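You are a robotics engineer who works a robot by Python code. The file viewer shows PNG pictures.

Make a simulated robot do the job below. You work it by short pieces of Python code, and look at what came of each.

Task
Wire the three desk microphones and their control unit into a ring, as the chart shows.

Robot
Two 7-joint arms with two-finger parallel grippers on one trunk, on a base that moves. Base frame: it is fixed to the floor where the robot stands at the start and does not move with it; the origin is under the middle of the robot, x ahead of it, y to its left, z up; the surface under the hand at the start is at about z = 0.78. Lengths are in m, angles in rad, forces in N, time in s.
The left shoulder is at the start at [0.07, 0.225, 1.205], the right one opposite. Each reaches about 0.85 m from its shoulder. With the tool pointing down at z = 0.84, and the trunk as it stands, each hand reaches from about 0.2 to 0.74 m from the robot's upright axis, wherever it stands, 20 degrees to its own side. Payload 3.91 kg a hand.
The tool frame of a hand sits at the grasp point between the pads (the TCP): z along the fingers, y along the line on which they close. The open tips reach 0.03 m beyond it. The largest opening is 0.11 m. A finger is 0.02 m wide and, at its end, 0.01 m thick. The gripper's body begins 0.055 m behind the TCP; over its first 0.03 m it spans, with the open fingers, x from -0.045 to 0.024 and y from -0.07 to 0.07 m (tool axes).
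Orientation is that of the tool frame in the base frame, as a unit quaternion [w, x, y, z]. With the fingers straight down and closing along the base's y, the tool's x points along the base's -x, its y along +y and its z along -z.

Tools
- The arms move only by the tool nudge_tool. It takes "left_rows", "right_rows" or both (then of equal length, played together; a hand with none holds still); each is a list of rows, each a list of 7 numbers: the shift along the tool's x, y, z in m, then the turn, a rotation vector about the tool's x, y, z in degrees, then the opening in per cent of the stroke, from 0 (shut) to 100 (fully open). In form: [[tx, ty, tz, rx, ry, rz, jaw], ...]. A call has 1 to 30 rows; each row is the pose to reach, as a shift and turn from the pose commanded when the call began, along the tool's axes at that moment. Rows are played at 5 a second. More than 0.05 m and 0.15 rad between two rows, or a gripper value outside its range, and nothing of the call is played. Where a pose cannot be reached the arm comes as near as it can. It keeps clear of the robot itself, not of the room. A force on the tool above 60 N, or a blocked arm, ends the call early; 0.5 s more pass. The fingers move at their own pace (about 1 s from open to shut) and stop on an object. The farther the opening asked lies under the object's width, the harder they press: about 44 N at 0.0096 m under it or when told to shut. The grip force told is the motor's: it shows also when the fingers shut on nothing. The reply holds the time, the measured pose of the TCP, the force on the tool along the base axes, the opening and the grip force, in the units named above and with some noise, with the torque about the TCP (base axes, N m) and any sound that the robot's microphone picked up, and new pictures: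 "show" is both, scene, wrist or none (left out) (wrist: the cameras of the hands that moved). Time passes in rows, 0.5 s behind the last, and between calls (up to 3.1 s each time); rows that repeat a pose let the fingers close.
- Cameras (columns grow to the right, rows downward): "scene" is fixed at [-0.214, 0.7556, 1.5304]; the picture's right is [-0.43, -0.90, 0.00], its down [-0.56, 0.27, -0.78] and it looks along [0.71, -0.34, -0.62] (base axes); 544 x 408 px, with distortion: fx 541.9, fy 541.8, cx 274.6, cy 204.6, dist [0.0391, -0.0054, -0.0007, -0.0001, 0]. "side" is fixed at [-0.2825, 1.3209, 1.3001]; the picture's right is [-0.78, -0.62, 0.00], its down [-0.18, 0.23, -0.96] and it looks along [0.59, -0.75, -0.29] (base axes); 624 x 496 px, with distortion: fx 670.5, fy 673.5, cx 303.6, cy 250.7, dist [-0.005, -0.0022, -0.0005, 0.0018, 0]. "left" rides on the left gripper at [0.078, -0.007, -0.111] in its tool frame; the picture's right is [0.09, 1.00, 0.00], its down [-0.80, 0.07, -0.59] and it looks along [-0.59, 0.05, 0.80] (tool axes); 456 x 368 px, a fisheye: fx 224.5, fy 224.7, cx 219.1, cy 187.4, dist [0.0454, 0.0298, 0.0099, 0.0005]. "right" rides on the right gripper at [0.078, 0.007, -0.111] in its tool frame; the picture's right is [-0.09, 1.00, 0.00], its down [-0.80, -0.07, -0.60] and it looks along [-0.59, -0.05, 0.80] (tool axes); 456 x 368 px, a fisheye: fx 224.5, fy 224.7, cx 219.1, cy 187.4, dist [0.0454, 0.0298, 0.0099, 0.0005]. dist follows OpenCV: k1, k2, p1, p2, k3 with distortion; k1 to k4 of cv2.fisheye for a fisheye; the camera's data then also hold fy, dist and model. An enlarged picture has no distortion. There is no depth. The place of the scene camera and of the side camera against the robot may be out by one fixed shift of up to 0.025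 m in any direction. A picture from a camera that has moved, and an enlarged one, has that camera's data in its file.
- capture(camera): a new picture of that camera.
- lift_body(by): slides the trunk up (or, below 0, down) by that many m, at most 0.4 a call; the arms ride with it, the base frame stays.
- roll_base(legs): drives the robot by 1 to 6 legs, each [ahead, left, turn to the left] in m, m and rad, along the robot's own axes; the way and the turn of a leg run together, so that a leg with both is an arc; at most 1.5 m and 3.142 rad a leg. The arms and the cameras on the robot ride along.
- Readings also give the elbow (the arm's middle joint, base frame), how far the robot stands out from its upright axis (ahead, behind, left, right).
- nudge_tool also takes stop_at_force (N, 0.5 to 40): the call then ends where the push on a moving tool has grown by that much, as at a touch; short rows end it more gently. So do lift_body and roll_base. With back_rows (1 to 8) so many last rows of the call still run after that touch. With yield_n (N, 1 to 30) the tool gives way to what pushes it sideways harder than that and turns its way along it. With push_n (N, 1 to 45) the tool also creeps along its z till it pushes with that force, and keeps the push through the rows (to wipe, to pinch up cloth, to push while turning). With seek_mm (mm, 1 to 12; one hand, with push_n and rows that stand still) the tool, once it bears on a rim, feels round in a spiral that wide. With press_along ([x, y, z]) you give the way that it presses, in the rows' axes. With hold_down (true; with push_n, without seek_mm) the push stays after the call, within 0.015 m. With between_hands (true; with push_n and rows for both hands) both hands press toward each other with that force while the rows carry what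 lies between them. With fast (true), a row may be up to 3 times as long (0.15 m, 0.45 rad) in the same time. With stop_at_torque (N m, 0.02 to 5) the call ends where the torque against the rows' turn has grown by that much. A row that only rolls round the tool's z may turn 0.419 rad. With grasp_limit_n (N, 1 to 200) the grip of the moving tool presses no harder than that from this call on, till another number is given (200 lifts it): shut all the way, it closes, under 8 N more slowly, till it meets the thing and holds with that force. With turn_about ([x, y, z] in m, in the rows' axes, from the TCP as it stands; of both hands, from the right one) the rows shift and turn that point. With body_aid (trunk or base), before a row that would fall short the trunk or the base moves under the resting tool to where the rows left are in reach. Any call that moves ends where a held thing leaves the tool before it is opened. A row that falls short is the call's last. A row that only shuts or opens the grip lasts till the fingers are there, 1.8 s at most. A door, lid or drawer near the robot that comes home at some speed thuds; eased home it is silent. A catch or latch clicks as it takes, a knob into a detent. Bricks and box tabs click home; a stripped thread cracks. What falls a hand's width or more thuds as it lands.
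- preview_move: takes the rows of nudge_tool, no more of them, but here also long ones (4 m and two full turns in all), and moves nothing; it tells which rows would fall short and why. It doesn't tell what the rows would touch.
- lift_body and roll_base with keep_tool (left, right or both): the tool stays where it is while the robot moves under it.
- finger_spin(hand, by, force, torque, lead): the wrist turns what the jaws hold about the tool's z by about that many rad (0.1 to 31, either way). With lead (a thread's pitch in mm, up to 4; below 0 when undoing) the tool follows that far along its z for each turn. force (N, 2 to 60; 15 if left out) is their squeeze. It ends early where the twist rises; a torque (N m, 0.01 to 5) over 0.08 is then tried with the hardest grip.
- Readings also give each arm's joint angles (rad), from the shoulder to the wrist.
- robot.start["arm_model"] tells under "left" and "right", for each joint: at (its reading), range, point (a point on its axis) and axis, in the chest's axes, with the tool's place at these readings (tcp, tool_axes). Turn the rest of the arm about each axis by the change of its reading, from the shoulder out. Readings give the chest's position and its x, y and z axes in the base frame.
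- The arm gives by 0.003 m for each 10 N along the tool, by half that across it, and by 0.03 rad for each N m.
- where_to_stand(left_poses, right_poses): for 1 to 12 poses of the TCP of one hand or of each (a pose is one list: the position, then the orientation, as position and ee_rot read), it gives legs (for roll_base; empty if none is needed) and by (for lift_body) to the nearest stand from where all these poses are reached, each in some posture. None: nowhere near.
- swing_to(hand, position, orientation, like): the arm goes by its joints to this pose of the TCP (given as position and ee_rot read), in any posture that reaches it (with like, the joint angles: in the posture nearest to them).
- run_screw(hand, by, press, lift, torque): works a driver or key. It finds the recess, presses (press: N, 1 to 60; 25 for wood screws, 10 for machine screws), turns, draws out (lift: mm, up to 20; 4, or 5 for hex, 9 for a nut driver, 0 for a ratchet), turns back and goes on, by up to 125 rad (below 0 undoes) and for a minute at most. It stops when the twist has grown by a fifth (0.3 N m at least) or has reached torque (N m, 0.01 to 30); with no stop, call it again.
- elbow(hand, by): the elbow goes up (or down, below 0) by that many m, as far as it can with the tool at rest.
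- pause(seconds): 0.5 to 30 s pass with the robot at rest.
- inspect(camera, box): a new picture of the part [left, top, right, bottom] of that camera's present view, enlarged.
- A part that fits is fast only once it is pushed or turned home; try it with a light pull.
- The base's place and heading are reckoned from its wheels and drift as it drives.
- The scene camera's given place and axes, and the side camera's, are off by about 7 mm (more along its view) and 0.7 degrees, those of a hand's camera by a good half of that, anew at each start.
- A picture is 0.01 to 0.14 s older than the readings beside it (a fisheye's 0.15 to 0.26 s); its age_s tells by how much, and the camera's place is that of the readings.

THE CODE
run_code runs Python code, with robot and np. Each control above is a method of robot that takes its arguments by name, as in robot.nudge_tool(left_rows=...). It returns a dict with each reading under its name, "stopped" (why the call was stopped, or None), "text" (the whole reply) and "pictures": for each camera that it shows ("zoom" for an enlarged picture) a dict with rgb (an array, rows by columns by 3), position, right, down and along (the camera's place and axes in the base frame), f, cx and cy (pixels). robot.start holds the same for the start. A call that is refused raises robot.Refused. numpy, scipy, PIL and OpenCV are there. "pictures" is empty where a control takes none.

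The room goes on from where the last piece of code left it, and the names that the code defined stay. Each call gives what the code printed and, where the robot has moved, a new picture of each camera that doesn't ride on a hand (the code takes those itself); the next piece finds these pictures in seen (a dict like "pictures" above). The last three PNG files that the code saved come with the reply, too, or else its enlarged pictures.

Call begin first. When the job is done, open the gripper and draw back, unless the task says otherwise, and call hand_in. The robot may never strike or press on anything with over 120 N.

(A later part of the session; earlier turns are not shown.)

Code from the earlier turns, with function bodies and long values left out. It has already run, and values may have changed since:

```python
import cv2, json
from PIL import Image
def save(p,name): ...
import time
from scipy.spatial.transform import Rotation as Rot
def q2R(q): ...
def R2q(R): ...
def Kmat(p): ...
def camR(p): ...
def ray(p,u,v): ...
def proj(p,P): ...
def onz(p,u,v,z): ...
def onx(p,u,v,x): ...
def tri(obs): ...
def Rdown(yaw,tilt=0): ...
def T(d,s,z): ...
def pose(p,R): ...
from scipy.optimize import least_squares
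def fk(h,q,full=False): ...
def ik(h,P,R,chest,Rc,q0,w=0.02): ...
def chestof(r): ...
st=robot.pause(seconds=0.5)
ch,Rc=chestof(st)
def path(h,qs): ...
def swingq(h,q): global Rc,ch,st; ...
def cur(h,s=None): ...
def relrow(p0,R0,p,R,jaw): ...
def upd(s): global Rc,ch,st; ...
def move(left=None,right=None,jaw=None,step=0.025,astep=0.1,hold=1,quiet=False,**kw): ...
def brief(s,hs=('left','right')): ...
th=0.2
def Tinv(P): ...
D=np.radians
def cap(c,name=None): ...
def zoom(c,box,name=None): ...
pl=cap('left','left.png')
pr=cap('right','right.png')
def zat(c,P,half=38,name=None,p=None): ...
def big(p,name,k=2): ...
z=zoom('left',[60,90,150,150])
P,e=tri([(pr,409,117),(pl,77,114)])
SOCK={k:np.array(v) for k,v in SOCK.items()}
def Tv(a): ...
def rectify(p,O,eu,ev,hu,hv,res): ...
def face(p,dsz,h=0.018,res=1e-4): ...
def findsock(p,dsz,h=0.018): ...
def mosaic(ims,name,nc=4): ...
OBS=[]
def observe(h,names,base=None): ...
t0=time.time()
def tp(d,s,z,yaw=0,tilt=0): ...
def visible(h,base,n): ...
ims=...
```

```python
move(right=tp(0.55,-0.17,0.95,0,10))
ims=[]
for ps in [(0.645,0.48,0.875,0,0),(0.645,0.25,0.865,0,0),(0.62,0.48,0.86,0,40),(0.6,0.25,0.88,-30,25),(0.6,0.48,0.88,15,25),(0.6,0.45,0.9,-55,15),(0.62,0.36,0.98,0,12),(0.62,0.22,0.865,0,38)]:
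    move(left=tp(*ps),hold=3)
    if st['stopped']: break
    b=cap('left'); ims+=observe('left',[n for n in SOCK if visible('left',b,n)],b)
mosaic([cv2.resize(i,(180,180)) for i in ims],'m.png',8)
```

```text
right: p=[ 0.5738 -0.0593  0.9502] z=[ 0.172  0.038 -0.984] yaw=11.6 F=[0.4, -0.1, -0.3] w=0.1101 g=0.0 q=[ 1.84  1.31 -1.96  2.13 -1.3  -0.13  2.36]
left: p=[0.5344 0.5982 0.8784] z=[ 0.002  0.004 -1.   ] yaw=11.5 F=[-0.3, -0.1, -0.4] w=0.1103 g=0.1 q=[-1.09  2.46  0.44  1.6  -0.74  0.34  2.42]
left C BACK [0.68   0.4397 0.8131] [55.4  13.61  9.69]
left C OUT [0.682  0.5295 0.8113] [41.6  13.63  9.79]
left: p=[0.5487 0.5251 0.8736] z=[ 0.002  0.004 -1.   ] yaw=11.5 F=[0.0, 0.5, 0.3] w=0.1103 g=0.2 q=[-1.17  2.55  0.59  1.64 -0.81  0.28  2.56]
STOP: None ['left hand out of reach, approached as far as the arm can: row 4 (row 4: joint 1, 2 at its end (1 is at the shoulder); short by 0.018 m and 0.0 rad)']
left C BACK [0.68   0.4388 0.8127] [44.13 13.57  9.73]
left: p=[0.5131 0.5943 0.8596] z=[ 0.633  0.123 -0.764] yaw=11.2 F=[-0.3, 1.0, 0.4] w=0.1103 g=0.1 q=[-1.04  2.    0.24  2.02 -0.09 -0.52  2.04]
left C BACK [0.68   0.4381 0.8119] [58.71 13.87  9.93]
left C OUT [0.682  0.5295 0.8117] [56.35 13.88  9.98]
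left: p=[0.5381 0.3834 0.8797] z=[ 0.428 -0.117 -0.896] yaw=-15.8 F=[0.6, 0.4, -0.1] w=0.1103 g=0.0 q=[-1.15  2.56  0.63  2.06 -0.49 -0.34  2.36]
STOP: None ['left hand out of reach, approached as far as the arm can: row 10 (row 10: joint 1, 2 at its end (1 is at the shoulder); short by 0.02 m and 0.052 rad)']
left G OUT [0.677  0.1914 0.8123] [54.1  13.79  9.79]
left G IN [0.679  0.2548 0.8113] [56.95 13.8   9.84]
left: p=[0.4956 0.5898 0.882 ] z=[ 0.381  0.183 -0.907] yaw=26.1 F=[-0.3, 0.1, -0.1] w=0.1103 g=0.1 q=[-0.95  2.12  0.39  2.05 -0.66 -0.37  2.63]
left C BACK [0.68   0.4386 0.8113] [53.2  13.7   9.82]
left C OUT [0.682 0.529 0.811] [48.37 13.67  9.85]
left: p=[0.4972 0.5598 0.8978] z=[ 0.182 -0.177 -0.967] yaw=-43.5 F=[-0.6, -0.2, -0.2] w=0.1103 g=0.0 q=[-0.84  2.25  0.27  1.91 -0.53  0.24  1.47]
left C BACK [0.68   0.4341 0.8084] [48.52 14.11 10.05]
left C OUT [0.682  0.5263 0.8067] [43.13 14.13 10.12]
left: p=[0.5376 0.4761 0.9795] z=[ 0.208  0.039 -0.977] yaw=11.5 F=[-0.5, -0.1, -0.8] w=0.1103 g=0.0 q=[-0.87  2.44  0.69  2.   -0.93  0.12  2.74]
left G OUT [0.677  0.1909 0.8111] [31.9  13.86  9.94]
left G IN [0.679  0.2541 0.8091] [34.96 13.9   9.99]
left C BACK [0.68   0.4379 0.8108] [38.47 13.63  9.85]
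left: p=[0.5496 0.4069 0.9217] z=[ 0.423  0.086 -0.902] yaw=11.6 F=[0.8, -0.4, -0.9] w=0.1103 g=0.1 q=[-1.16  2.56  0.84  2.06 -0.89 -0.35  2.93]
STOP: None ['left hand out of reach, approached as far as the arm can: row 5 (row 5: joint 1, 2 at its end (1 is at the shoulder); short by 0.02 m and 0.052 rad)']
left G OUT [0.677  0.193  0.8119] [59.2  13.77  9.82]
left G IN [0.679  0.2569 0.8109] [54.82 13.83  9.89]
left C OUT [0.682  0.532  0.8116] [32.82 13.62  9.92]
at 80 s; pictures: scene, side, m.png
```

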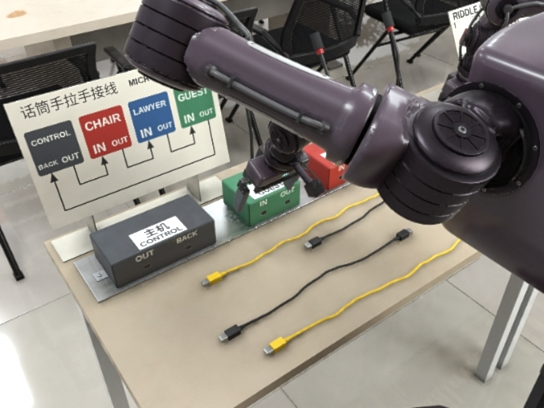

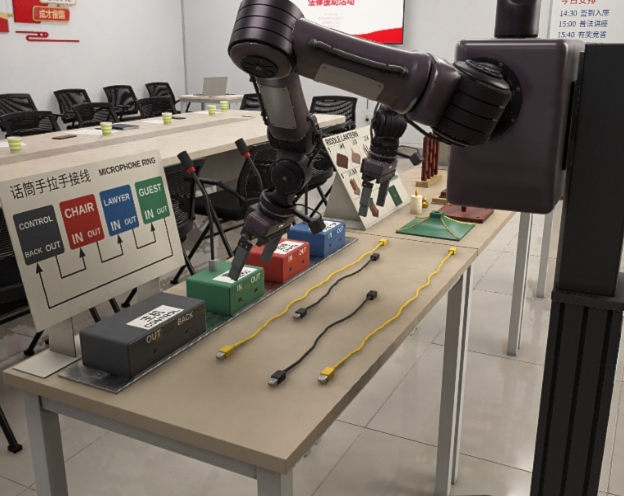

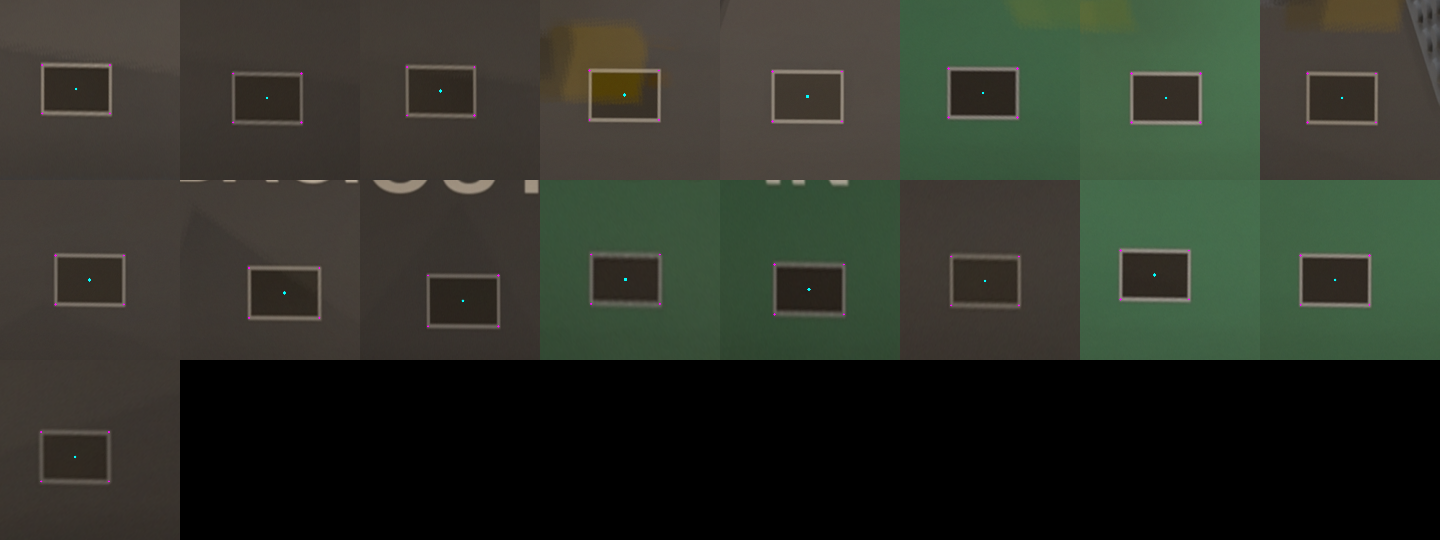

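```python
move(left=tp(0.55,0.42,1.04,0,5))
P,R=cur('left'); qt,ep,er,mg=ik('left',P,R,ch,Rc,np.array([1.8,1.0,-2.1,2.1,-1.1,-0.2,2.5])); print(qt,ep,er,mg)
path('left',[st['left_joint angles'],(np.array(st['left_joint angles'])+qt)/2,qt])
CAL={'left':np.zeros(6),'right':np.zeros(6)}
def corr(p,h,c=None):
    c=CAL[h] if c is None else c
    R=camR(p); q=dict(p); R2=R@Rot.from_rotvec(c[3:]).as_matrix()
    q['position']=np.array(p['position'])+R@c[:3]; q['right'],q['down'],q['along']=R2[:,0],R2[:,1],R2[:,2]; return q
names=list(SOCK)
def ba(obs,verbose=True):
    def f(x):
        r=[]
        for o in obs:
            c=x[:6] if o['h']=='left' else x[6:12]
            P=x[12:].reshape(8,3)[names.index(o['n'])]
            oo,d=ray(corr(o['z'],o['h'],c),*o['uv']); e=np.cross(Tv(P)-oo,d); r+=list(e*1000/0.3)
        r+=list(x[:3]/0.004)+list(x[3:6]/0.008)+list(x[6:9]/0.004)+list(x[9:12]/0.008)
        return np.array(r)
    x0=np.r_[np.zeros(12),np.array([SOCK[n] for n in names]).ravel()]
    s=least_squares(f,x0,loss='soft_l1',x_scale=1e-3)
    C=np.linalg.inv(s.jac.T@s.jac); sdv=np.sqrt(np.diag(C))
    print('L',s.x[:6],sdv[:6]);print('R',s.x[6:12],sdv[6:12])
    for i,n in enumerate(names): print(n,s.x[12+3*i:15+3*i],sdv[12+3*i:15+3*i])
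    print('res mm',np.round(np.linalg.norm(s.fun[:-12].reshape(-1,3),axis=1)*0.3,2))
    return s.x
x=ba(OBS)
```

```text
left: p=[0.456  0.5197 1.0404] z=[ 0.087  0.014 -0.996] yaw=10.9 F=[-1.1, 0.7, -0.3] w=0.1103 g=0.1 q=[-0.63  2.13  0.72  2.16 -1.26  0.29  2.57]
[ 2.3124  1.0868 -2.1975  2.1233 -1.3864  0.2306  2.5275] 2.0759906626958704e-05 9.524181400076995e-05 0.07969678947118464
left [0.42 0.59 1.06] [ 0.15 -0.02 -0.99] [0.11 0.68 1.35]
left [0.4  0.6  1.04] [ 0.18 -0.16 -0.97] [0.07 0.69 1.3 ]
left [0.42 0.56 1.02] [ 0.16 -0.31 -0.94] [0.08 0.69 1.24]
left [0.44 0.51 1.01] [ 0.11 -0.37 -0.92] [0.13 0.7  1.23]
left [0.45 0.48 1.02] [ 0.06 -0.26 -0.96] [0.18 0.69 1.26]
left [0.46 0.52 1.04] [ 0.09 -0.   -1.  ] [0.19 0.67 1.33]
L [ 0.     -0.0052  0.0011 -0.0003  0.0098 -0.0016] [0.0007 0.0012 0.0007 0.0043 0.0025 0.0021]
R [ 0.0061 -0.0051  0.0039  0.0008 -0.0034 -0.0041] [0.0007 0.0007 0.0005 0.0023 0.0023 0.0014]
L OUT [ 0.6721 -0.247   0.811 ] [0.0007 0.0006 0.0009]
L IN [ 0.672  -0.1835  0.8114] [0.0006 0.0005 0.0007]
CH OUT [ 0.6734 -0.0288  0.8107] [0.0005 0.0006 0.0008]
CH IN [0.6733 0.0345 0.8118] [0.0005 0.0006 0.0008]
G OUT [0.6772 0.1937 0.8067] [0.0007 0.0006 0.0008]
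G IN [0.673  0.2593 0.8107] [0.001  0.0006 0.0011]
C BACK [0.6766 0.4403 0.8081] [0.0005 0.0005 0.0007]
C OUT [0.6765 0.5299 0.8088] [0.0007 0.0005 0.0009]
res mm [0.27 0.32 0.5  0.17 0.75 0.8  1.38 1.41 0.2  0.2  0.81 1.47 0.84 0.36
 0.24 0.35 0.23 0.41 0.79 0.81 0.39 0.16 0.25 0.7  0.98 0.64 1.23 1.14
 0.5  0.06 0.43 0.2  0.37 0.6  0.97 0.39 0.43 1.93 0.23 0.88 1.29 0.29
 1.28]
at 82 s; pictures: scene, side
```

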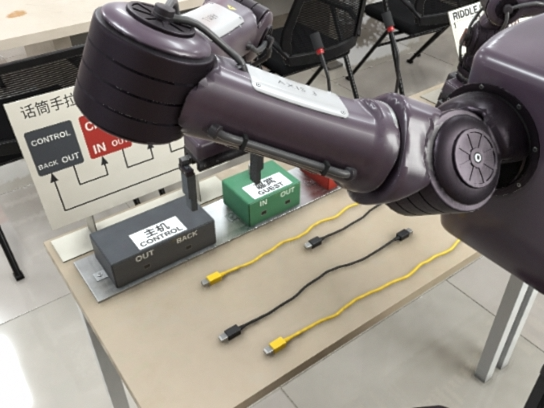

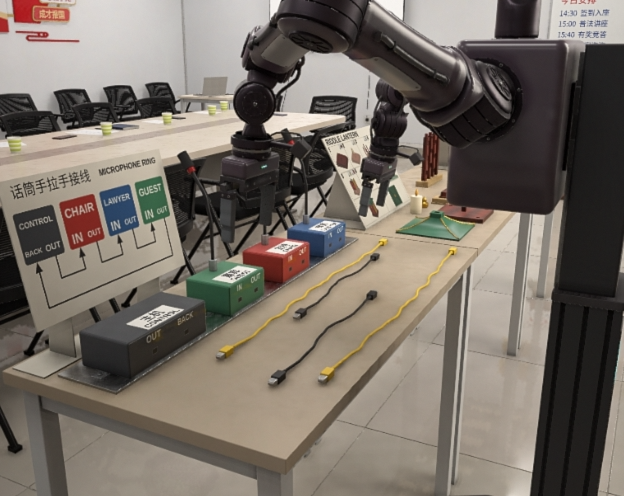

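```python
_move=move
def move(*a,**k):
    s=_move(*a,**k)
    if 'out of reach' in s['text']: raise RuntimeError('out of reach')
    return s
q0=np.array(st['left_joint angles'])
try:
    upd(robot.swing_to(hand='left',position=[float(v) for v in P],orientation=R2q(R),like=[float(v) for v in qt])); brief(st,['left'])
except robot.Refused as e: print('refused',e)
```

```text
left: p=[0.4563 0.5205 1.0397] z=[ 0.085  0.014 -0.996] yaw=10.9 F=[0.3, -0.2, 0.5] w=0.1103 g=0.0 q=[ 2.42  1.06 -2.31  2.15 -1.33  0.26  2.55]
at 89 s; pictures: scene, side
```

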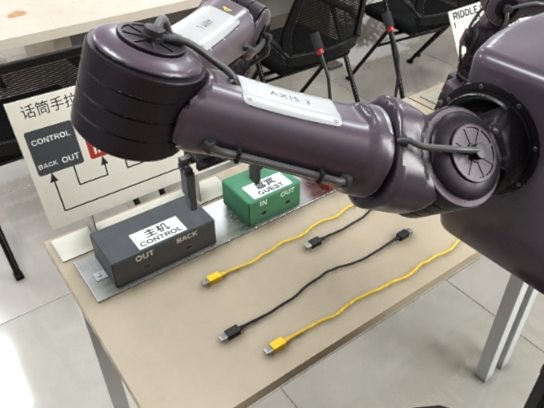

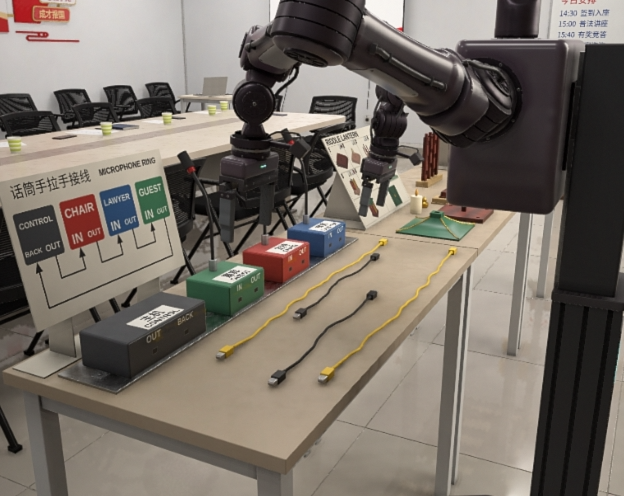

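```python
OBS_old=list(OBS); OBS=[o for o in OBS if o['h']=='right']
ims=[]
for ps in [(0.62,0.36,0.98,0,12),(0.645,0.48,0.875,0,0),(0.645,0.53,0.86,0,0),(0.62,0.48,0.86,0,40),(0.6,0.48,0.88,15,25),(0.6,0.45,0.9,-55,15),(0.6,0.25,0.88,-30,25),(0.645,0.22,0.865,0,0),(0.62,0.22,0.865,0,35),(0.6,0.3,0.9,-60,10)]:
    move(left=tp(*ps),hold=3)
    if st['stopped']: break
    b=cap('left'); ims+=observe('left',[n for n in SOCK if visible('left',b,n)],b)
mosaic([cv2.resize(i,(180,180)) for i in ims],'m.png',8)
x=ba(OBS)
```

```text
left: p=[0.537  0.4756 0.9816] z=[ 0.204  0.042 -0.978] yaw=11.3 F=[-0.6, -0.3, -0.1] w=0.1103 g=0.0 q=[ 2.08  0.83 -2.17  1.98 -1.14  0.03  2.66]
left G OUT [0.677  0.1927 0.8144] [34.68 13.81  9.89]
left G IN [0.679  0.2554 0.8121] [35.84 13.83  9.92]
left C BACK [0.68   0.4386 0.8138] [35.56 13.59  9.82]
left C OUT [0.682  0.5295 0.8122] [26.69 13.62  9.9 ]
left: p=[0.5346 0.5975 0.8744] z=[ 0.004 -0.002 -1.   ] yaw=11.7 F=[-0.5, 0.6, 0.0] w=0.1103 g=0.1 q=[ 1.77  0.9  -2.19  1.53 -1.1   0.14  2.2 ]
left C BACK [0.68   0.4392 0.81  ] [55.14 13.85  9.84]
left C OUT [0.682  0.5305 0.8084] [44.85 13.85  9.93]
left: p=[0.5279 0.6479 0.8596] z=[-0.006  0.001 -1.   ] yaw=11.2 F=[0.0, -0.2, -0.4] w=0.1103 g=0.1 q=[ 1.69  0.94 -2.15  1.4  -1.1   0.15  2.03]
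left C OUT [0.682  0.5284 0.808 ] [52.5  13.92  9.96]
left: p=[0.5125 0.594  0.8599] z=[ 0.63   0.131 -0.765] yaw=11.7 F=[-0.4, 0.7, 0.0] w=0.1103 g=0.0 q=[ 1.53  1.39 -2.19  2.02 -0.26 -0.56  1.81]
left C BACK [0.68   0.4382 0.8131] [64.   13.74  9.85]
left C OUT [0.682  0.5287 0.8128] [60.42 13.73  9.88]
left: p=[0.4928 0.5908 0.8813] z=[ 0.381  0.19  -0.905] yaw=26.4 F=[-0.3, -0.2, -0.1] w=0.1103 g=0.0 q=[ 1.62  1.28 -2.04  2.02 -0.9  -0.51  2.43]
left C BACK [0.68   0.439  0.8116] [54.82 13.79  9.89]
left C OUT [0.682  0.5302 0.8114] [48.29 13.81  9.94]
left: p=[0.4971 0.5601 0.8987] z=[ 0.187 -0.18  -0.966] yaw=-43.7 F=[-0.4, -0.4, -0.5] w=0.1103 g=0.1 q=[ 1.68  1.23 -2.    1.84 -1.    0.04  1.21]
left C BACK [0.68   0.4359 0.809 ] [47.2  14.06 10.  ]
left C OUT [0.682  0.5276 0.8074] [44.94 14.06 10.06]
left: p=[0.5395 0.3643 0.8807] z=[ 0.402 -0.135 -0.906] yaw=-18.5 F=[-0.7, 0.0, -1.0] w=0.1103 g=0.0 q=[ 1.58  0.79 -1.97  2.02 -0.84 -0.42  2.14]
left G OUT [0.677  0.1915 0.8141] [59.91 13.77  9.82]
left G IN [0.679  0.2552 0.8132] [50.33 13.82  9.88]
left: p=[0.5887 0.3429 0.8656] z=[-0.004 -0.004 -1.   ] yaw=11.7 F=[0.4, -0.1, 1.1] w=0.1103 g=0.1 q=[ 1.51  0.35 -1.83  1.4  -1.28 -0.    2.64]
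left G OUT [0.677  0.1924 0.8157] [53.62 13.46  9.59]
left G IN [0.679  0.2557 0.8137] [50.55 13.51  9.69]
left C BACK [0.68   0.4351 0.8149] [26.29 13.21  9.64]
left: p=[0.5647 0.3405 0.864 ] z=[ 0.565  0.114 -0.817] yaw=11.4 F=[0.3, -0.4, 1.5] w=0.1103 g=0.0 q=[ 1.48  0.51 -1.94  1.92 -1.03 -0.82  2.86]
left G OUT [0.677  0.1916 0.812 ] [57.21 13.69  9.82]
left G IN [0.679  0.2558 0.8115] [60.28 13.76  9.89]
left C BACK [0.68   0.4392 0.8124] [40.91 13.58  9.86]
left: p=[0.5274 0.4124 0.9001] z=[ 0.108 -0.128 -0.986] yaw=-48.7 F=[0.2, 0.2, 0.3] w=0.1103 g=0.1 q=[ 1.76  0.77 -2.06  1.88 -1.02  0.02  1.61]
left G IN [0.679  0.2503 0.8074] [38.02 14.21 10.1 ]
left C BACK [0.68   0.4379 0.8075] [35.55 13.89 10.03]
L [ 0.0003 -0.002   0.0015  0.0095  0.0091 -0.0058] [0.0005 0.0007 0.0005 0.0022 0.002  0.0012]
R [ 0.0059 -0.0045  0.0037  0.0004 -0.0033 -0.0033] [0.0007 0.0007 0.0004 0.0023 0.0022 0.0014]
L OUT [ 0.6723 -0.2473  0.8115] [0.0007 0.0006 0.0008]
L IN [ 0.6723 -0.1838  0.8119] [0.0005 0.0004 0.0007]
CH OUT [ 0.6738 -0.0289  0.8113] [0.0005 0.0005 0.0008]
CH IN [0.6735 0.0343 0.8125] [0.0005 0.0005 0.0008]
G OUT [0.6778 0.1933 0.8076] [0.0005 0.0004 0.0006]
G IN [0.6768 0.2576 0.8087] [0.0005 0.0004 0.0009]
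C BACK [0.6772 0.4409 0.8085] [0.0004 0.0003 0.0007]
C OUT [0.676  0.5302 0.8102] [0.0006 0.0004 0.0008]
res mm [0.25 0.23 0.39 0.12 0.32 0.32 0.84 1.42 0.9  0.46 0.2  0.46 0.23 0.36
 0.76 0.59 0.56 0.19 0.31 0.74 0.96 0.57 0.32 0.12 0.3  0.16 0.75 0.59
 0.25 1.96 1.48 0.25 0.36 0.09 0.67 1.24 1.26 0.41 0.53 0.71 0.14 0.73
 0.88 0.9  0.83]
at 112 s; pictures: scene, side, m.png
```

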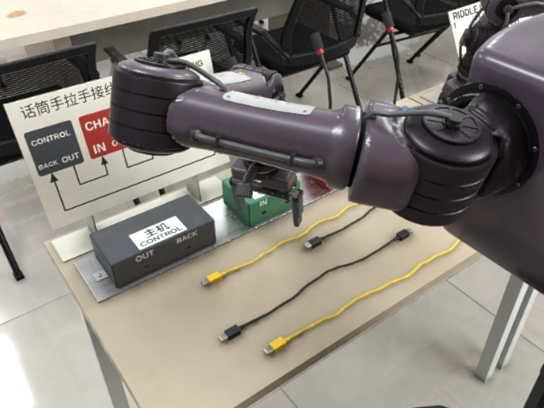

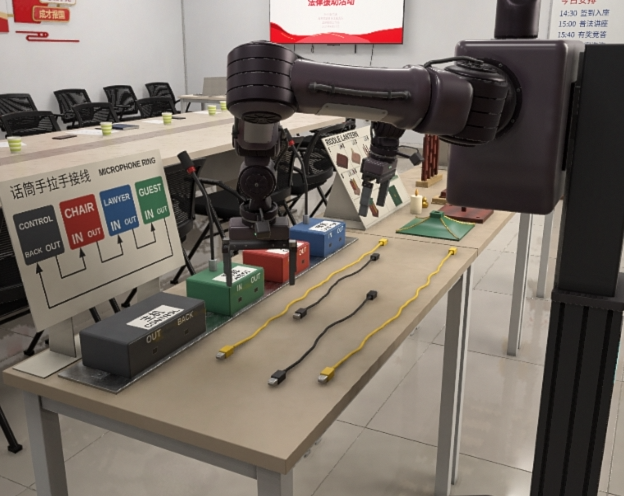

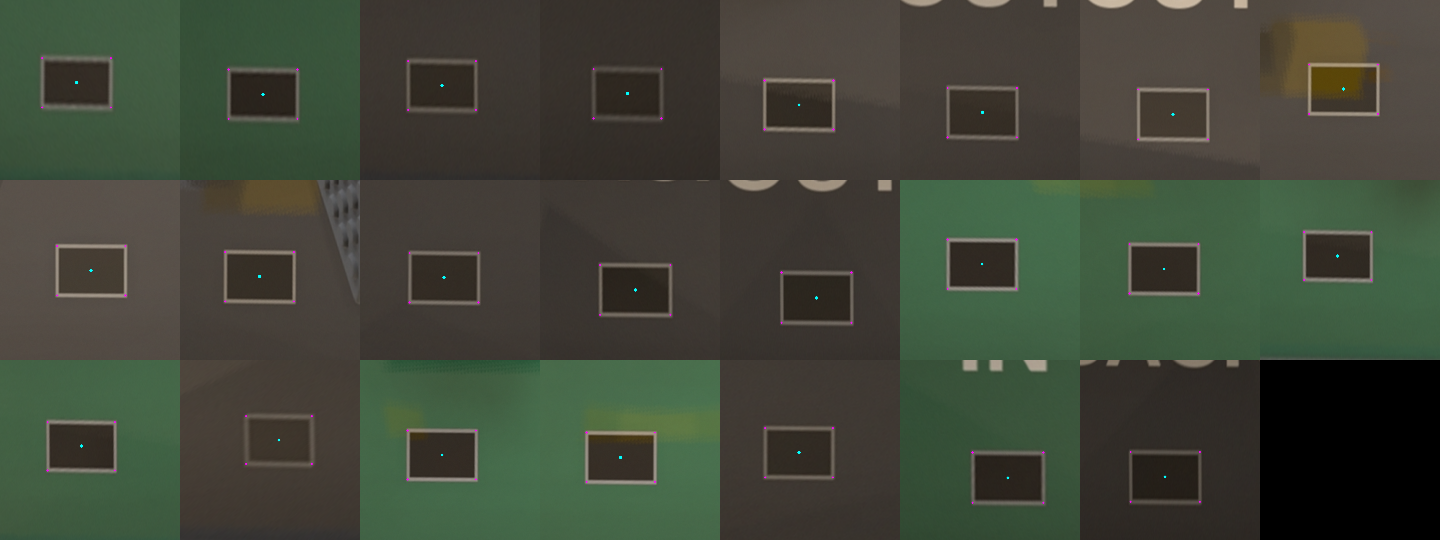

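```python
CAL['left']=x[:6]; CAL['right']=x[6:12]
for i,n in enumerate(names): SOCK[n]=x[12+3*i:15+3*i].copy()
move(left=tp(0.52,0.55,0.98,0,5))
move(right=tp(0.56,0.0,0.93,60,0),jaw=36)
move(right=tp(0.555,0.205,0.87,90,0),hold=3)
b=cap('right','right.png')
z=zoom('right',[170,70,270,190]); big(z,'z1.png')
```

```text
left: p=[0.4008 0.6403 0.9787] z=[ 0.093  0.015 -0.996] yaw=10.8 F=[0.1, -0.1, -0.8] w=0.1103 g=0.0 q=[ 1.99  1.54 -2.    2.03 -1.47 -0.04  2.05]
STOP: None ['left hand out of reach, approached as far as the arm can: row 11 (row 11: joint 3, 5 at its end (1 is at the shoulder); short by 0.004 m and 0.017 rad)']
Traceback (most recent call last):
  File "code23", line 3, in <module>
    move(left=tp(0.52,0.55,0.98,0,5))
    ~~~~^^^^^^^^^^^^^^^^^^^^^^^^^^^^^
  File "code21", line 4, in move
    if 'out of reach' in s['text']: raise RuntimeError('out of reach')
                                    ^^^^^^^^^^^^^^^^^^^^^^^^^^^^^^^^^^
RuntimeError: out of reach
at 116 s; pictures: scene, side
```

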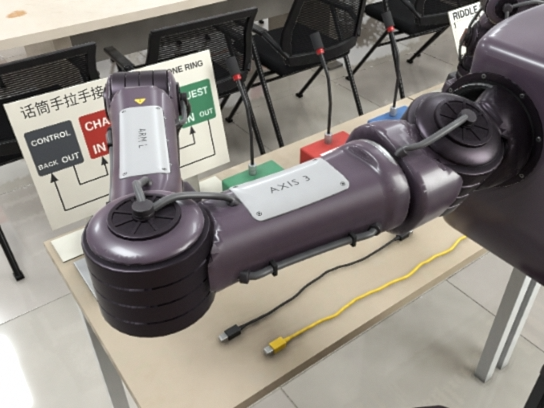

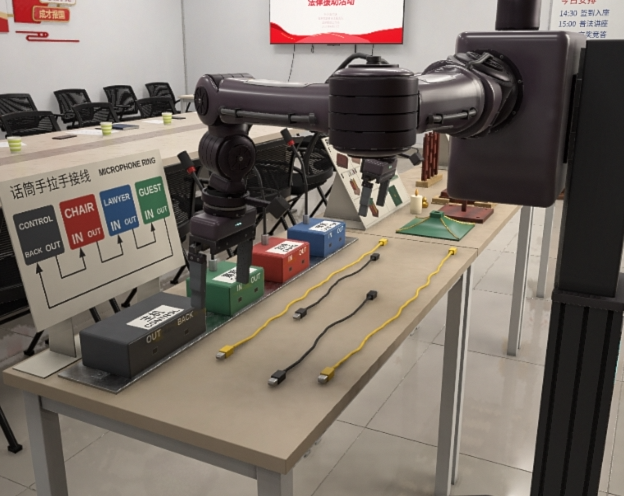

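```python
print(ch)
move(right=tp(0.56,0.0,0.93,60,0),jaw=36)
move(right=tp(0.555,0.205,0.87,90,0),hold=3)
b=cap('right','right.png')
z=zoom('right',[170,70,270,190]); big(z,'z1.png')
```

```text
[0.1061 0.1672 1.2447]
right: p=[0.549  0.1122 0.9288] z=[ 0.006 -0.001 -1.   ] yaw=71.3 F=[-0.6, -0.6, -0.5] w=0.0401 g=0.0 q=[ 1.77  0.65 -1.98  1.95 -1.24  0.04  1.8 ]
right: p=[0.5006 0.312  0.871 ] z=[-0.003 -0.    -1.   ] yaw=101.4 F=[0.7, -1.1, 0.5] w=0.0401 g=0.1 q=[ 1.6  -0.03 -1.97  1.48 -1.17  0.06  1.51]
at 122 s; pictures: scene, side, right.png, z1.png
```

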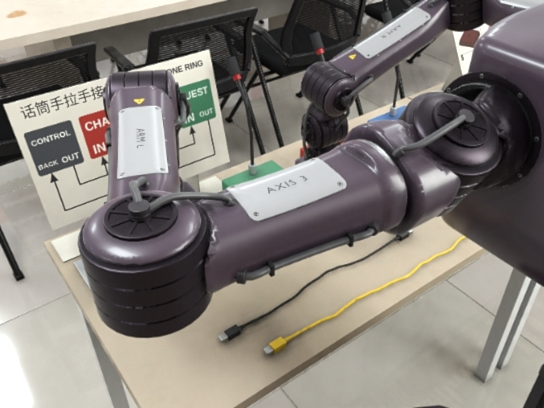

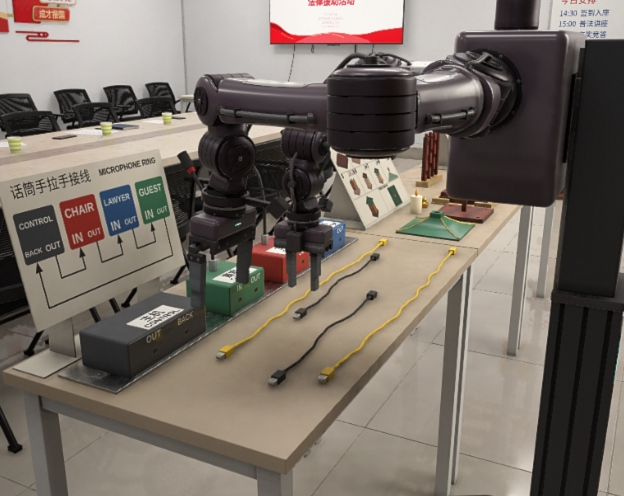

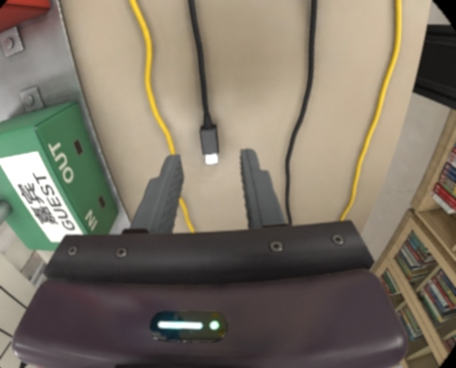

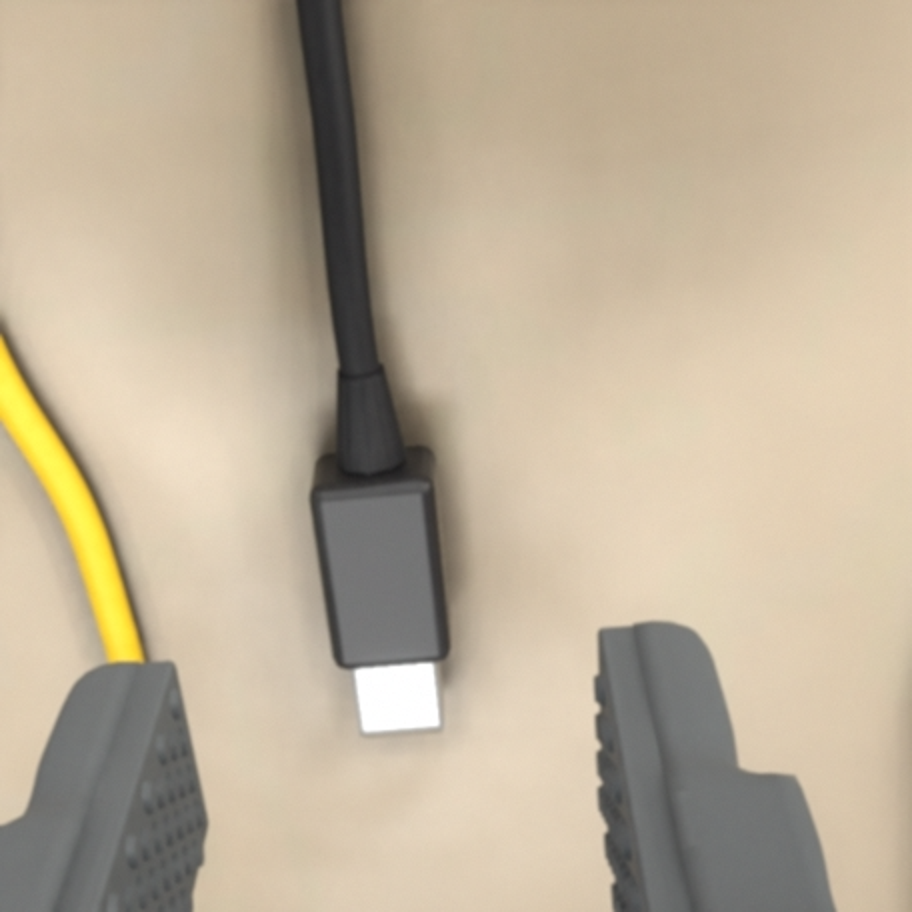

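```python
def toolcam(p,h,c=None):
    # camera expressed in the tool frame
    q=corr(p,h,c); P,R=toolpose(p,h)
    q['position']=R.T@(q['position']-P)
    for k in ('right','down','along'): q[k]=R.T@q[k]
    return q
# nominal mount, from many readings
MNT={}
for h in ('left','right'):
    oo=[o for o in OBS if o['h']==h]
    Rs=Rot.from_matrix([o['tcp'][1].T@camR(o['z']) for o in oo]).mean().as_matrix()
    ps=np.array([o['tcp'][1].T@(o['z']['position']-o['tcp'][0]) for o in oo])
    MNT[h]=(ps.mean(0),Rs); print(h,ps.mean(0),ps.std(0))
def toolpose(p,h):
    R=camR(p)@MNT[h][1].T; return np.array(p['position'])-R@MNT[h][0],R
for c in (None,np.zeros(6)):
    tc=toolcam(z,'right',c); a=onz(tc,173/2,663/2,0.03); b_=onz(tc,600/2,630/2,0.03); print(a,b_,(a+b_)/2,np.linalg.norm(a-b_),tc['position'])
def topview(p,ds,zz,hs=0.035,hd=0.035,res=1e-4,grid=True):
    im,us,vs=rectify(p,Tv([ds[0],ds[1],zz]),Tv([0,-1,0]),Tv([-1,0,0]),hs,hd,res)
    im=np.ascontiguousarray(im)
    if grid:
        g=0.01 if hs<0.08 else 0.05
        for s_ in np.arange(np.ceil((ds[1]-hs)/g),np.floor((ds[1]+hs)/g)+1)*g:
            u=int(round((ds[1]+hs-s_)/res)); cv2.line(im,(u,0),(u,12),(255,0,0),1); cv2.putText(im,f'{s_*1000:.0f}',(u+2,22),0,0.4,(255,0,0),1)
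        for d_ in np.arange(np.ceil((ds[0]-hd)/g),np.floor((ds[0]+hd)/g)+1)*g:
            v=int(round((ds[0]+hd-d_)/res)); cv2.line(im,(0,v),(12,v),(255,0,0),1); cv2.putText(im,f'{d_*1000:.0f}',(14,v+4),0,0.4,(255,0,0),1)
    return im
zc=corr(z,'right'); Pp=Tinv(onz(zc,380/2,575/2,0.795)); print(Pp)
Image.fromarray(topview(zc,Pp,0.795)).save('t.png'); z_a=zc
```

```text
left [ 0.0772 -0.0065 -0.1115] [0.0007 0.0007 0.0007]
right [ 0.0789  0.007  -0.111 ] [0.0011 0.0008 0.0005]
[ 0.0104 -0.0206  0.03  ] [0.0105 0.0211 0.03  ] [0.0105 0.0002 0.03  ] 0.04164676173399278 [ 0.0798  0.013  -0.1054]
[ 0.0066 -0.0274  0.03  ] [0.0065 0.016  0.03  ] [ 0.0065 -0.0057  0.03  ] 0.04335361775878968 [ 0.0789  0.007  -0.111 ]
[0.5574 0.21   0.795 ]
at 122 s; pictures: t.png
```

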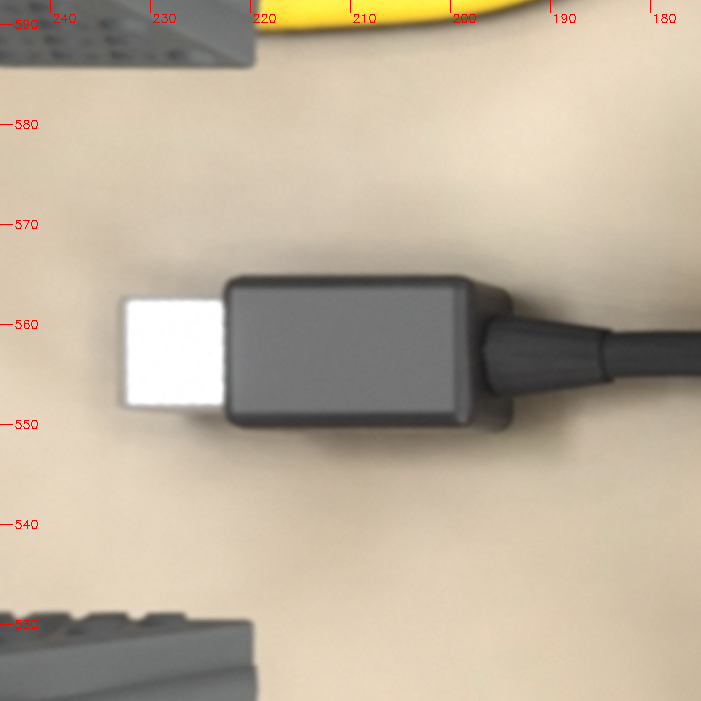

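```python
for o in OBS[::4]:
    P_,R_=toolpose(o['z'],o['h']); print(o['h'],(P_-o['tcp'][0])*1000, np.degrees(Rot.from_matrix(R_@o['tcp'][1].T).as_rotvec()))
print(cur('right')[0],toolpose(z,'right')[0])
upd(robot.pause(seconds=0.5)); print(cur('right')[0],toolpose(cap('right'),'right')[0])
move(right=tp(0.555,0.13,0.845,90,25),hold=3)
print(toolpose(cap('right'),'right')[0])
upd(robot.pause(seconds=0.5)); print(cur('right')[0],toolpose(cap('right'),'right')[0])
z_b=zat('right',Tv([0.557,0.212,0.79]),half=30,name='z1.png'); zc=corr(z_b,'right')
Image.fromarray(topview(zc,Pp,0.795)).save('t.png')
```

```text
right [ 1.0121 -0.3512 -0.1436] [ 0.0928 -0.0336  0.1526]
right [ 1.3113  1.5881 -0.3417] [0.0363 0.0365 0.0301]
right [-1.3003 -0.4558  0.4371] [-0.0542  0.0304 -0.0212]
right [-1.4092 -0.1284 -0.1653] [-0.0817  0.0108  0.0028]
right [0.8579 0.3319 0.9238] [0.002  0.0184 0.0155]
right [ 0.0329  0.6798 -0.3944] [-0.0444 -0.0342 -0.1188]
left [-0.1894 -0.2246  0.5192] [0.1267 0.0251 0.0583]
left [ 0.2155  0.0225 -1.115 ] [-0.1004 -0.0377  0.0896]
left [-0.6713 -0.8449 -0.9588] [ 0.0248  0.1126 -0.1297]
left [-0.2272 -0.6594  1.3694] [-0.0457  0.1839  0.0784]
left [-0.374  -0.8654 -0.3458] [0.0191 0.1021 0.0895]
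left [ 0.3865  1.0715 -0.4552] [-0.2207  0.0092  0.071 ]
[0.5006 0.312  0.871 ] [0.5019 0.313  0.8706]
[0.5006 0.3121 0.8712] [0.5018 0.3133 0.8708]
right: p=[0.5187 0.2368 0.8446] z=[-0.086  0.416 -0.905] yaw=101.5 F=[0.6, -0.5, 0.1] w=0.0401 g=0.1 q=[ 1.49  0.55 -2.01  1.79 -0.7  -0.01  1.18]
[0.5185 0.237  0.8456]
[0.5187 0.2371 0.8446] [0.5185 0.2373 0.8456]
at 125 s; pictures: scene, side, z1.png, t.png
```

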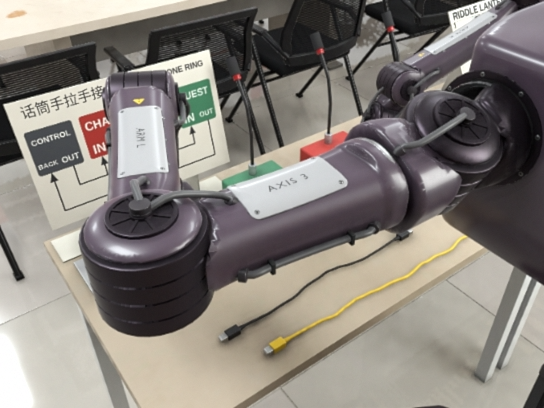

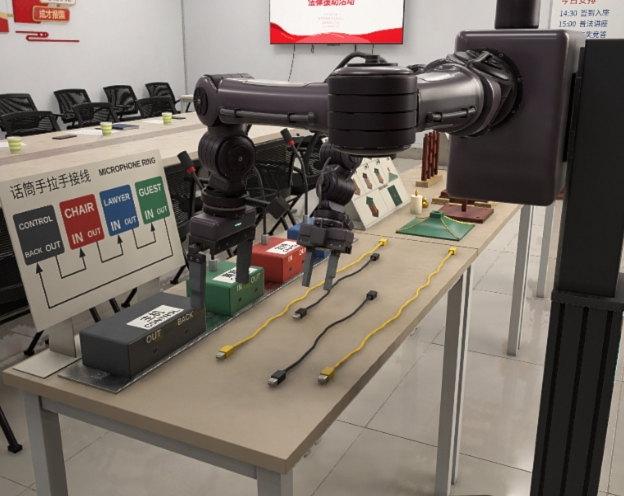

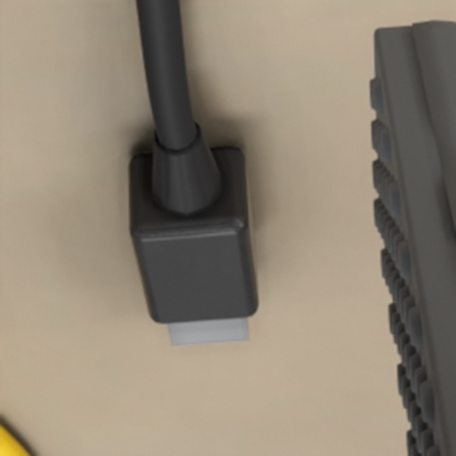

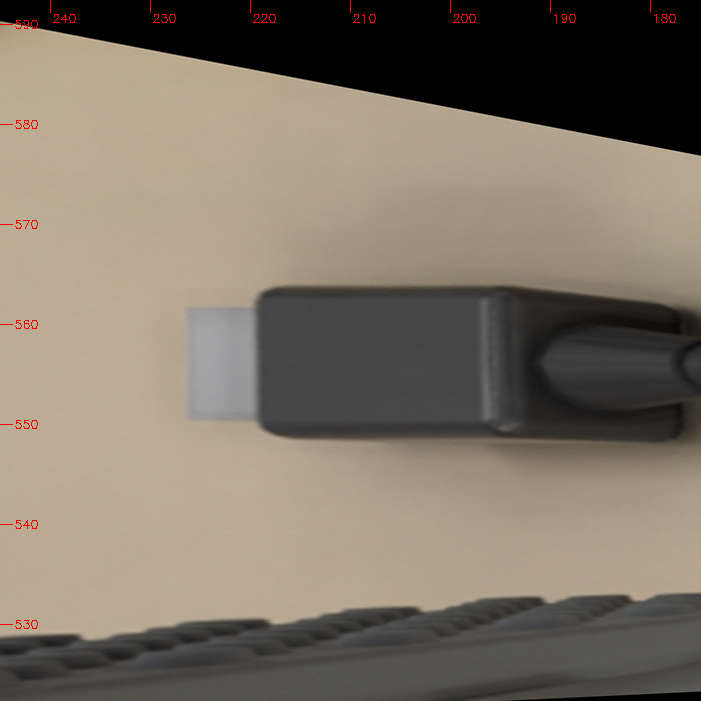

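```python
from scipy.optimize import minimize
from scipy.spatial import ConvexHull
import itertools
BL,BW,BH=0.0125,0.0078,0.0062; ZT=0.780
def _rbox(a,b,c,r):
    sph=np.array([v for v in itertools.product([-1,0,1],repeat=3) if any(v)],float); sph/=np.linalg.norm(sph,axis=1)[:,None]
    return np.array([np.array(sg)*[a-r,b-r,c-r]+r*v for sg in itertools.product([-1,1],repeat=3) for v in sph if np.all(v*np.array(sg)>=0)])
BODY=_rbox(BL,BW,BH,0.0015)
an=np.linspace(0,2*np.pi,12,endpoint=False)
CONE=np.r_[np.c_[np.full(12,-BL),0.0044*np.cos(an),0.0044*np.sin(an)],np.c_[np.full(12,-BL-0.012),0.0028*np.cos(an),0.0028*np.sin(an)]]
NOSE=np.array([[x_,y_*w,z_*h_] for x_,w,h_ in [(BL,0.006,0.004),(BL+0.0105,0.006,0.004),(BL+0.012,0.005,0.003)] for y_ in(-1,1) for z_ in(-1,1)])
def hullpx(p,pts,C,R):
    uv=proj(p,C+pts@R.T); return uv[ConvexHull(uv).vertices]
def drawplug(p,C,R,k=2):
    im=cv2.resize(p['rgb'],None,fx=k,fy=k,interpolation=cv2.INTER_CUBIC)
    for pts,col in((BODY,(255,0,0)),(CONE,(0,160,255)),(NOSE,(0,200,0))):
        cv2.polylines(im,[np.round(((hullpx(p,pts,C,R)+0.5)*k-0.5)*16).astype(np.int32)],True,col,1,cv2.LINE_AA,4)
    return im
def colmask(rgb,col):
    f=cv2.GaussianBlur(rgb,(0,0),0.8).astype(np.float32)
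    if col=='y': return np.clip(((f[...,0]-f[...,2])/(f[...,0]+10)-0.36)/0.2,0,1)
    g=f.mean(2); bg=np.percentile(g,70); return np.clip((0.68*bg-g)/(0.12*bg),0,1)
def plugR(yaw,roll=0,pitch=0): return Rot.from_euler('ZYX',[th+D(yaw),D(pitch),D(roll)]).as_matrix()
def fitplug(p,d,s,yaw,col,zc=None,search=True):
    zc=ZT+BH if zc is None else zc
    m=colmask(p['rgb'],col)*2-1; H,W=m.shape
    def cost(x):
        C=Tv([x[0]/1000,x[1]/1000,zc]); R=plugR(x[2]); M=np.zeros((H,W),np.uint8)
        for pts in(BODY,CONE): cv2.fillConvexPoly(M,np.round(hullpx(p,pts,C,R)*16).astype(np.int32),255,cv2.LINE_AA,4)
        return -(m*M).sum()/255
    x0=np.array([d*1000,s*1000,yaw])
    if search: x0=min((x0+[a,b,c] for a in(-8,-4,0,4,8) for b in(-8,-4,0,4,8) for c in(-20,0,20)),key=cost)
    for sz in(2,0.6):
        x0=minimize(cost,x0,method='Nelder-Mead',options=dict(initial_simplex=np.r_[[x0],x0+np.diag([sz,sz,sz*3])],xatol=0.03,fatol=1)).x
    r=(x0[0]/1000,x0[1]/1000,x0[2]); return r,drawplug(p,Tv([r[0],r[1],zc]),plugR(r[2]))
t0=time.time()
ra,ia=fitplug(corr(z_a,'right'),0.557,0.21,90,'k'); rb,ib=fitplug(corr(z_b,'right'),0.557,0.21,90,'k'); print(ra,rb,time.time()-t0)
mosaic([ia,ib],'m.png',2)
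```

```text
(np.float64(0.551423982500738), np.float64(0.20367535559346026), np.float64(89.33231289238195)) (np.float64(0.5563239909376764), np.float64(0.20410960404760034), np.float64(87.74677268477478)) 0.7082717418670654
at 125 s; pictures: m.png
```

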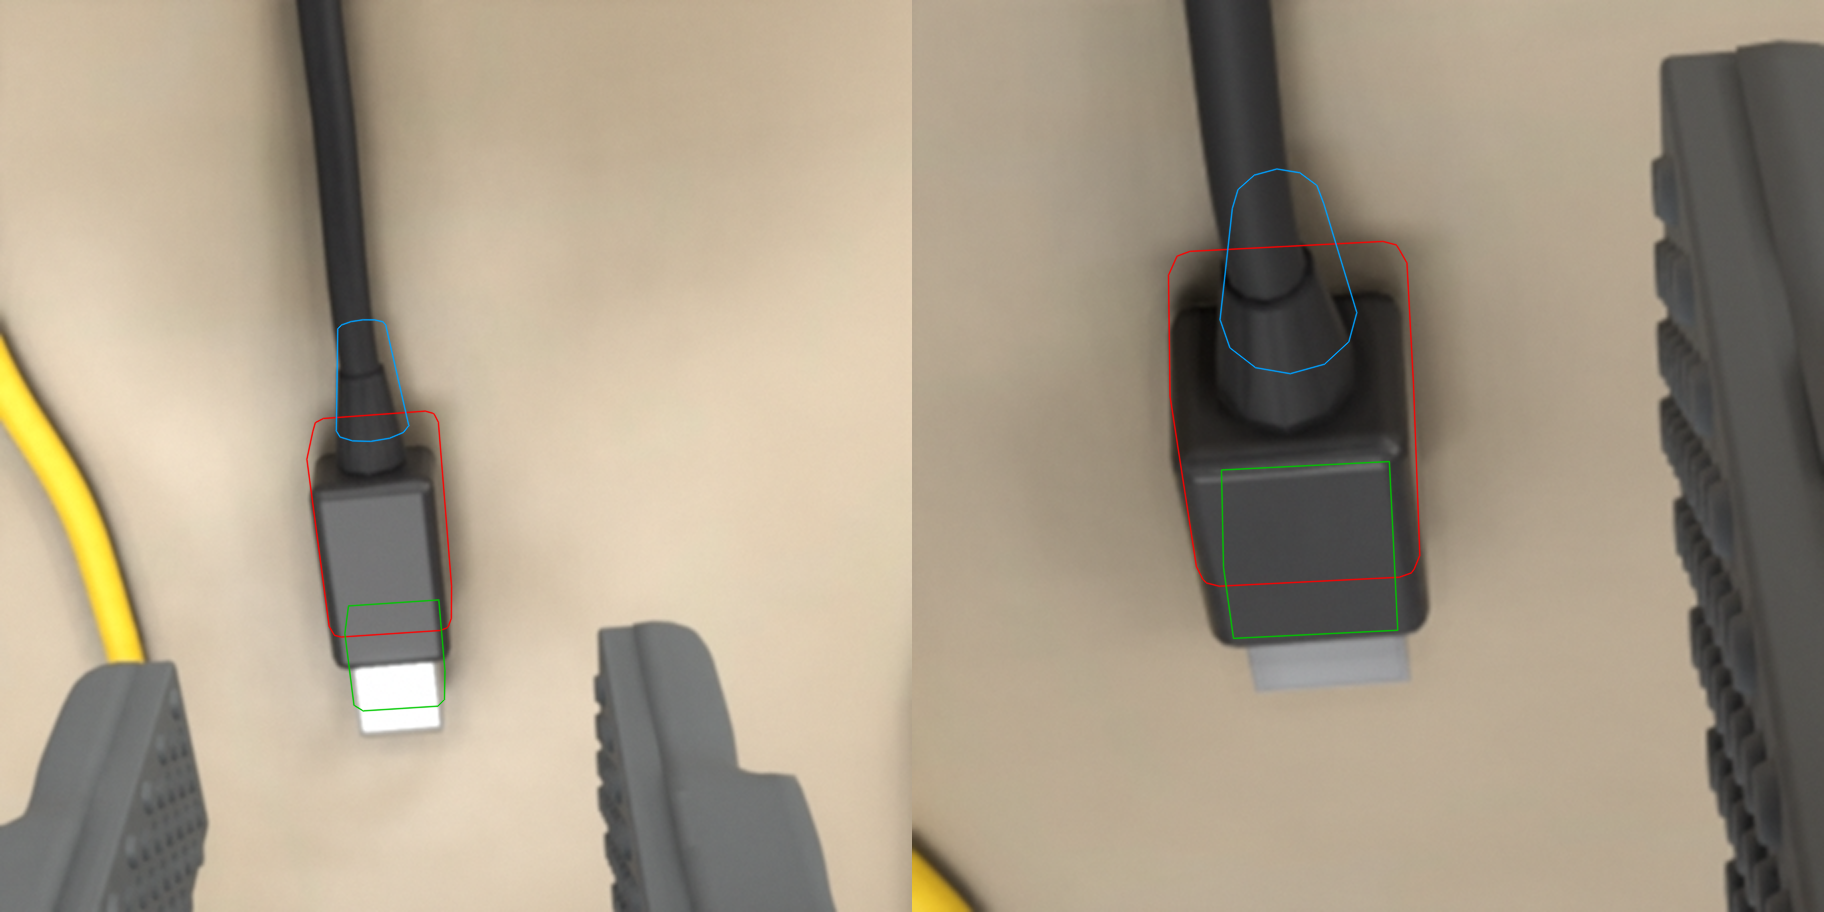

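```python
def colmask(rgb,col):
    f=cv2.GaussianBlur(rgb,(0,0),0.8).astype(np.float32)
    if col=='y': return np.clip(((f[...,0]-f[...,2])/(f[...,0]+10)-0.42)/0.2,0,1)
    g=f.mean(2); bg=np.percentile(g,70); cr=(f[...,0]-f[...,2])/(f[...,0]+f[...,2]+20); cb=np.median(cr[g>0.85*bg])
    return np.clip((0.66*bg-g)/(0.08*bg),0,1)*np.clip((0.65*cb-cr)/(0.3*cb),0,1)
ra,ia=fitplug(z_a,0.557,0.21,90,'k'); rb,ib=fitplug(corr(z_b,'right'),0.557,0.21,90,'k'); print(ra,rb)
mosaic([ia,ib],'m.png',2)
```

```text
(np.float64(0.5578951798246284), np.float64(0.2118025868101137), np.float64(88.73132773856156)) (np.float64(0.5569077221044051), np.float64(0.21251502074030748), np.float64(88.62875288524612))
at 125 s; pictures: m.png
```

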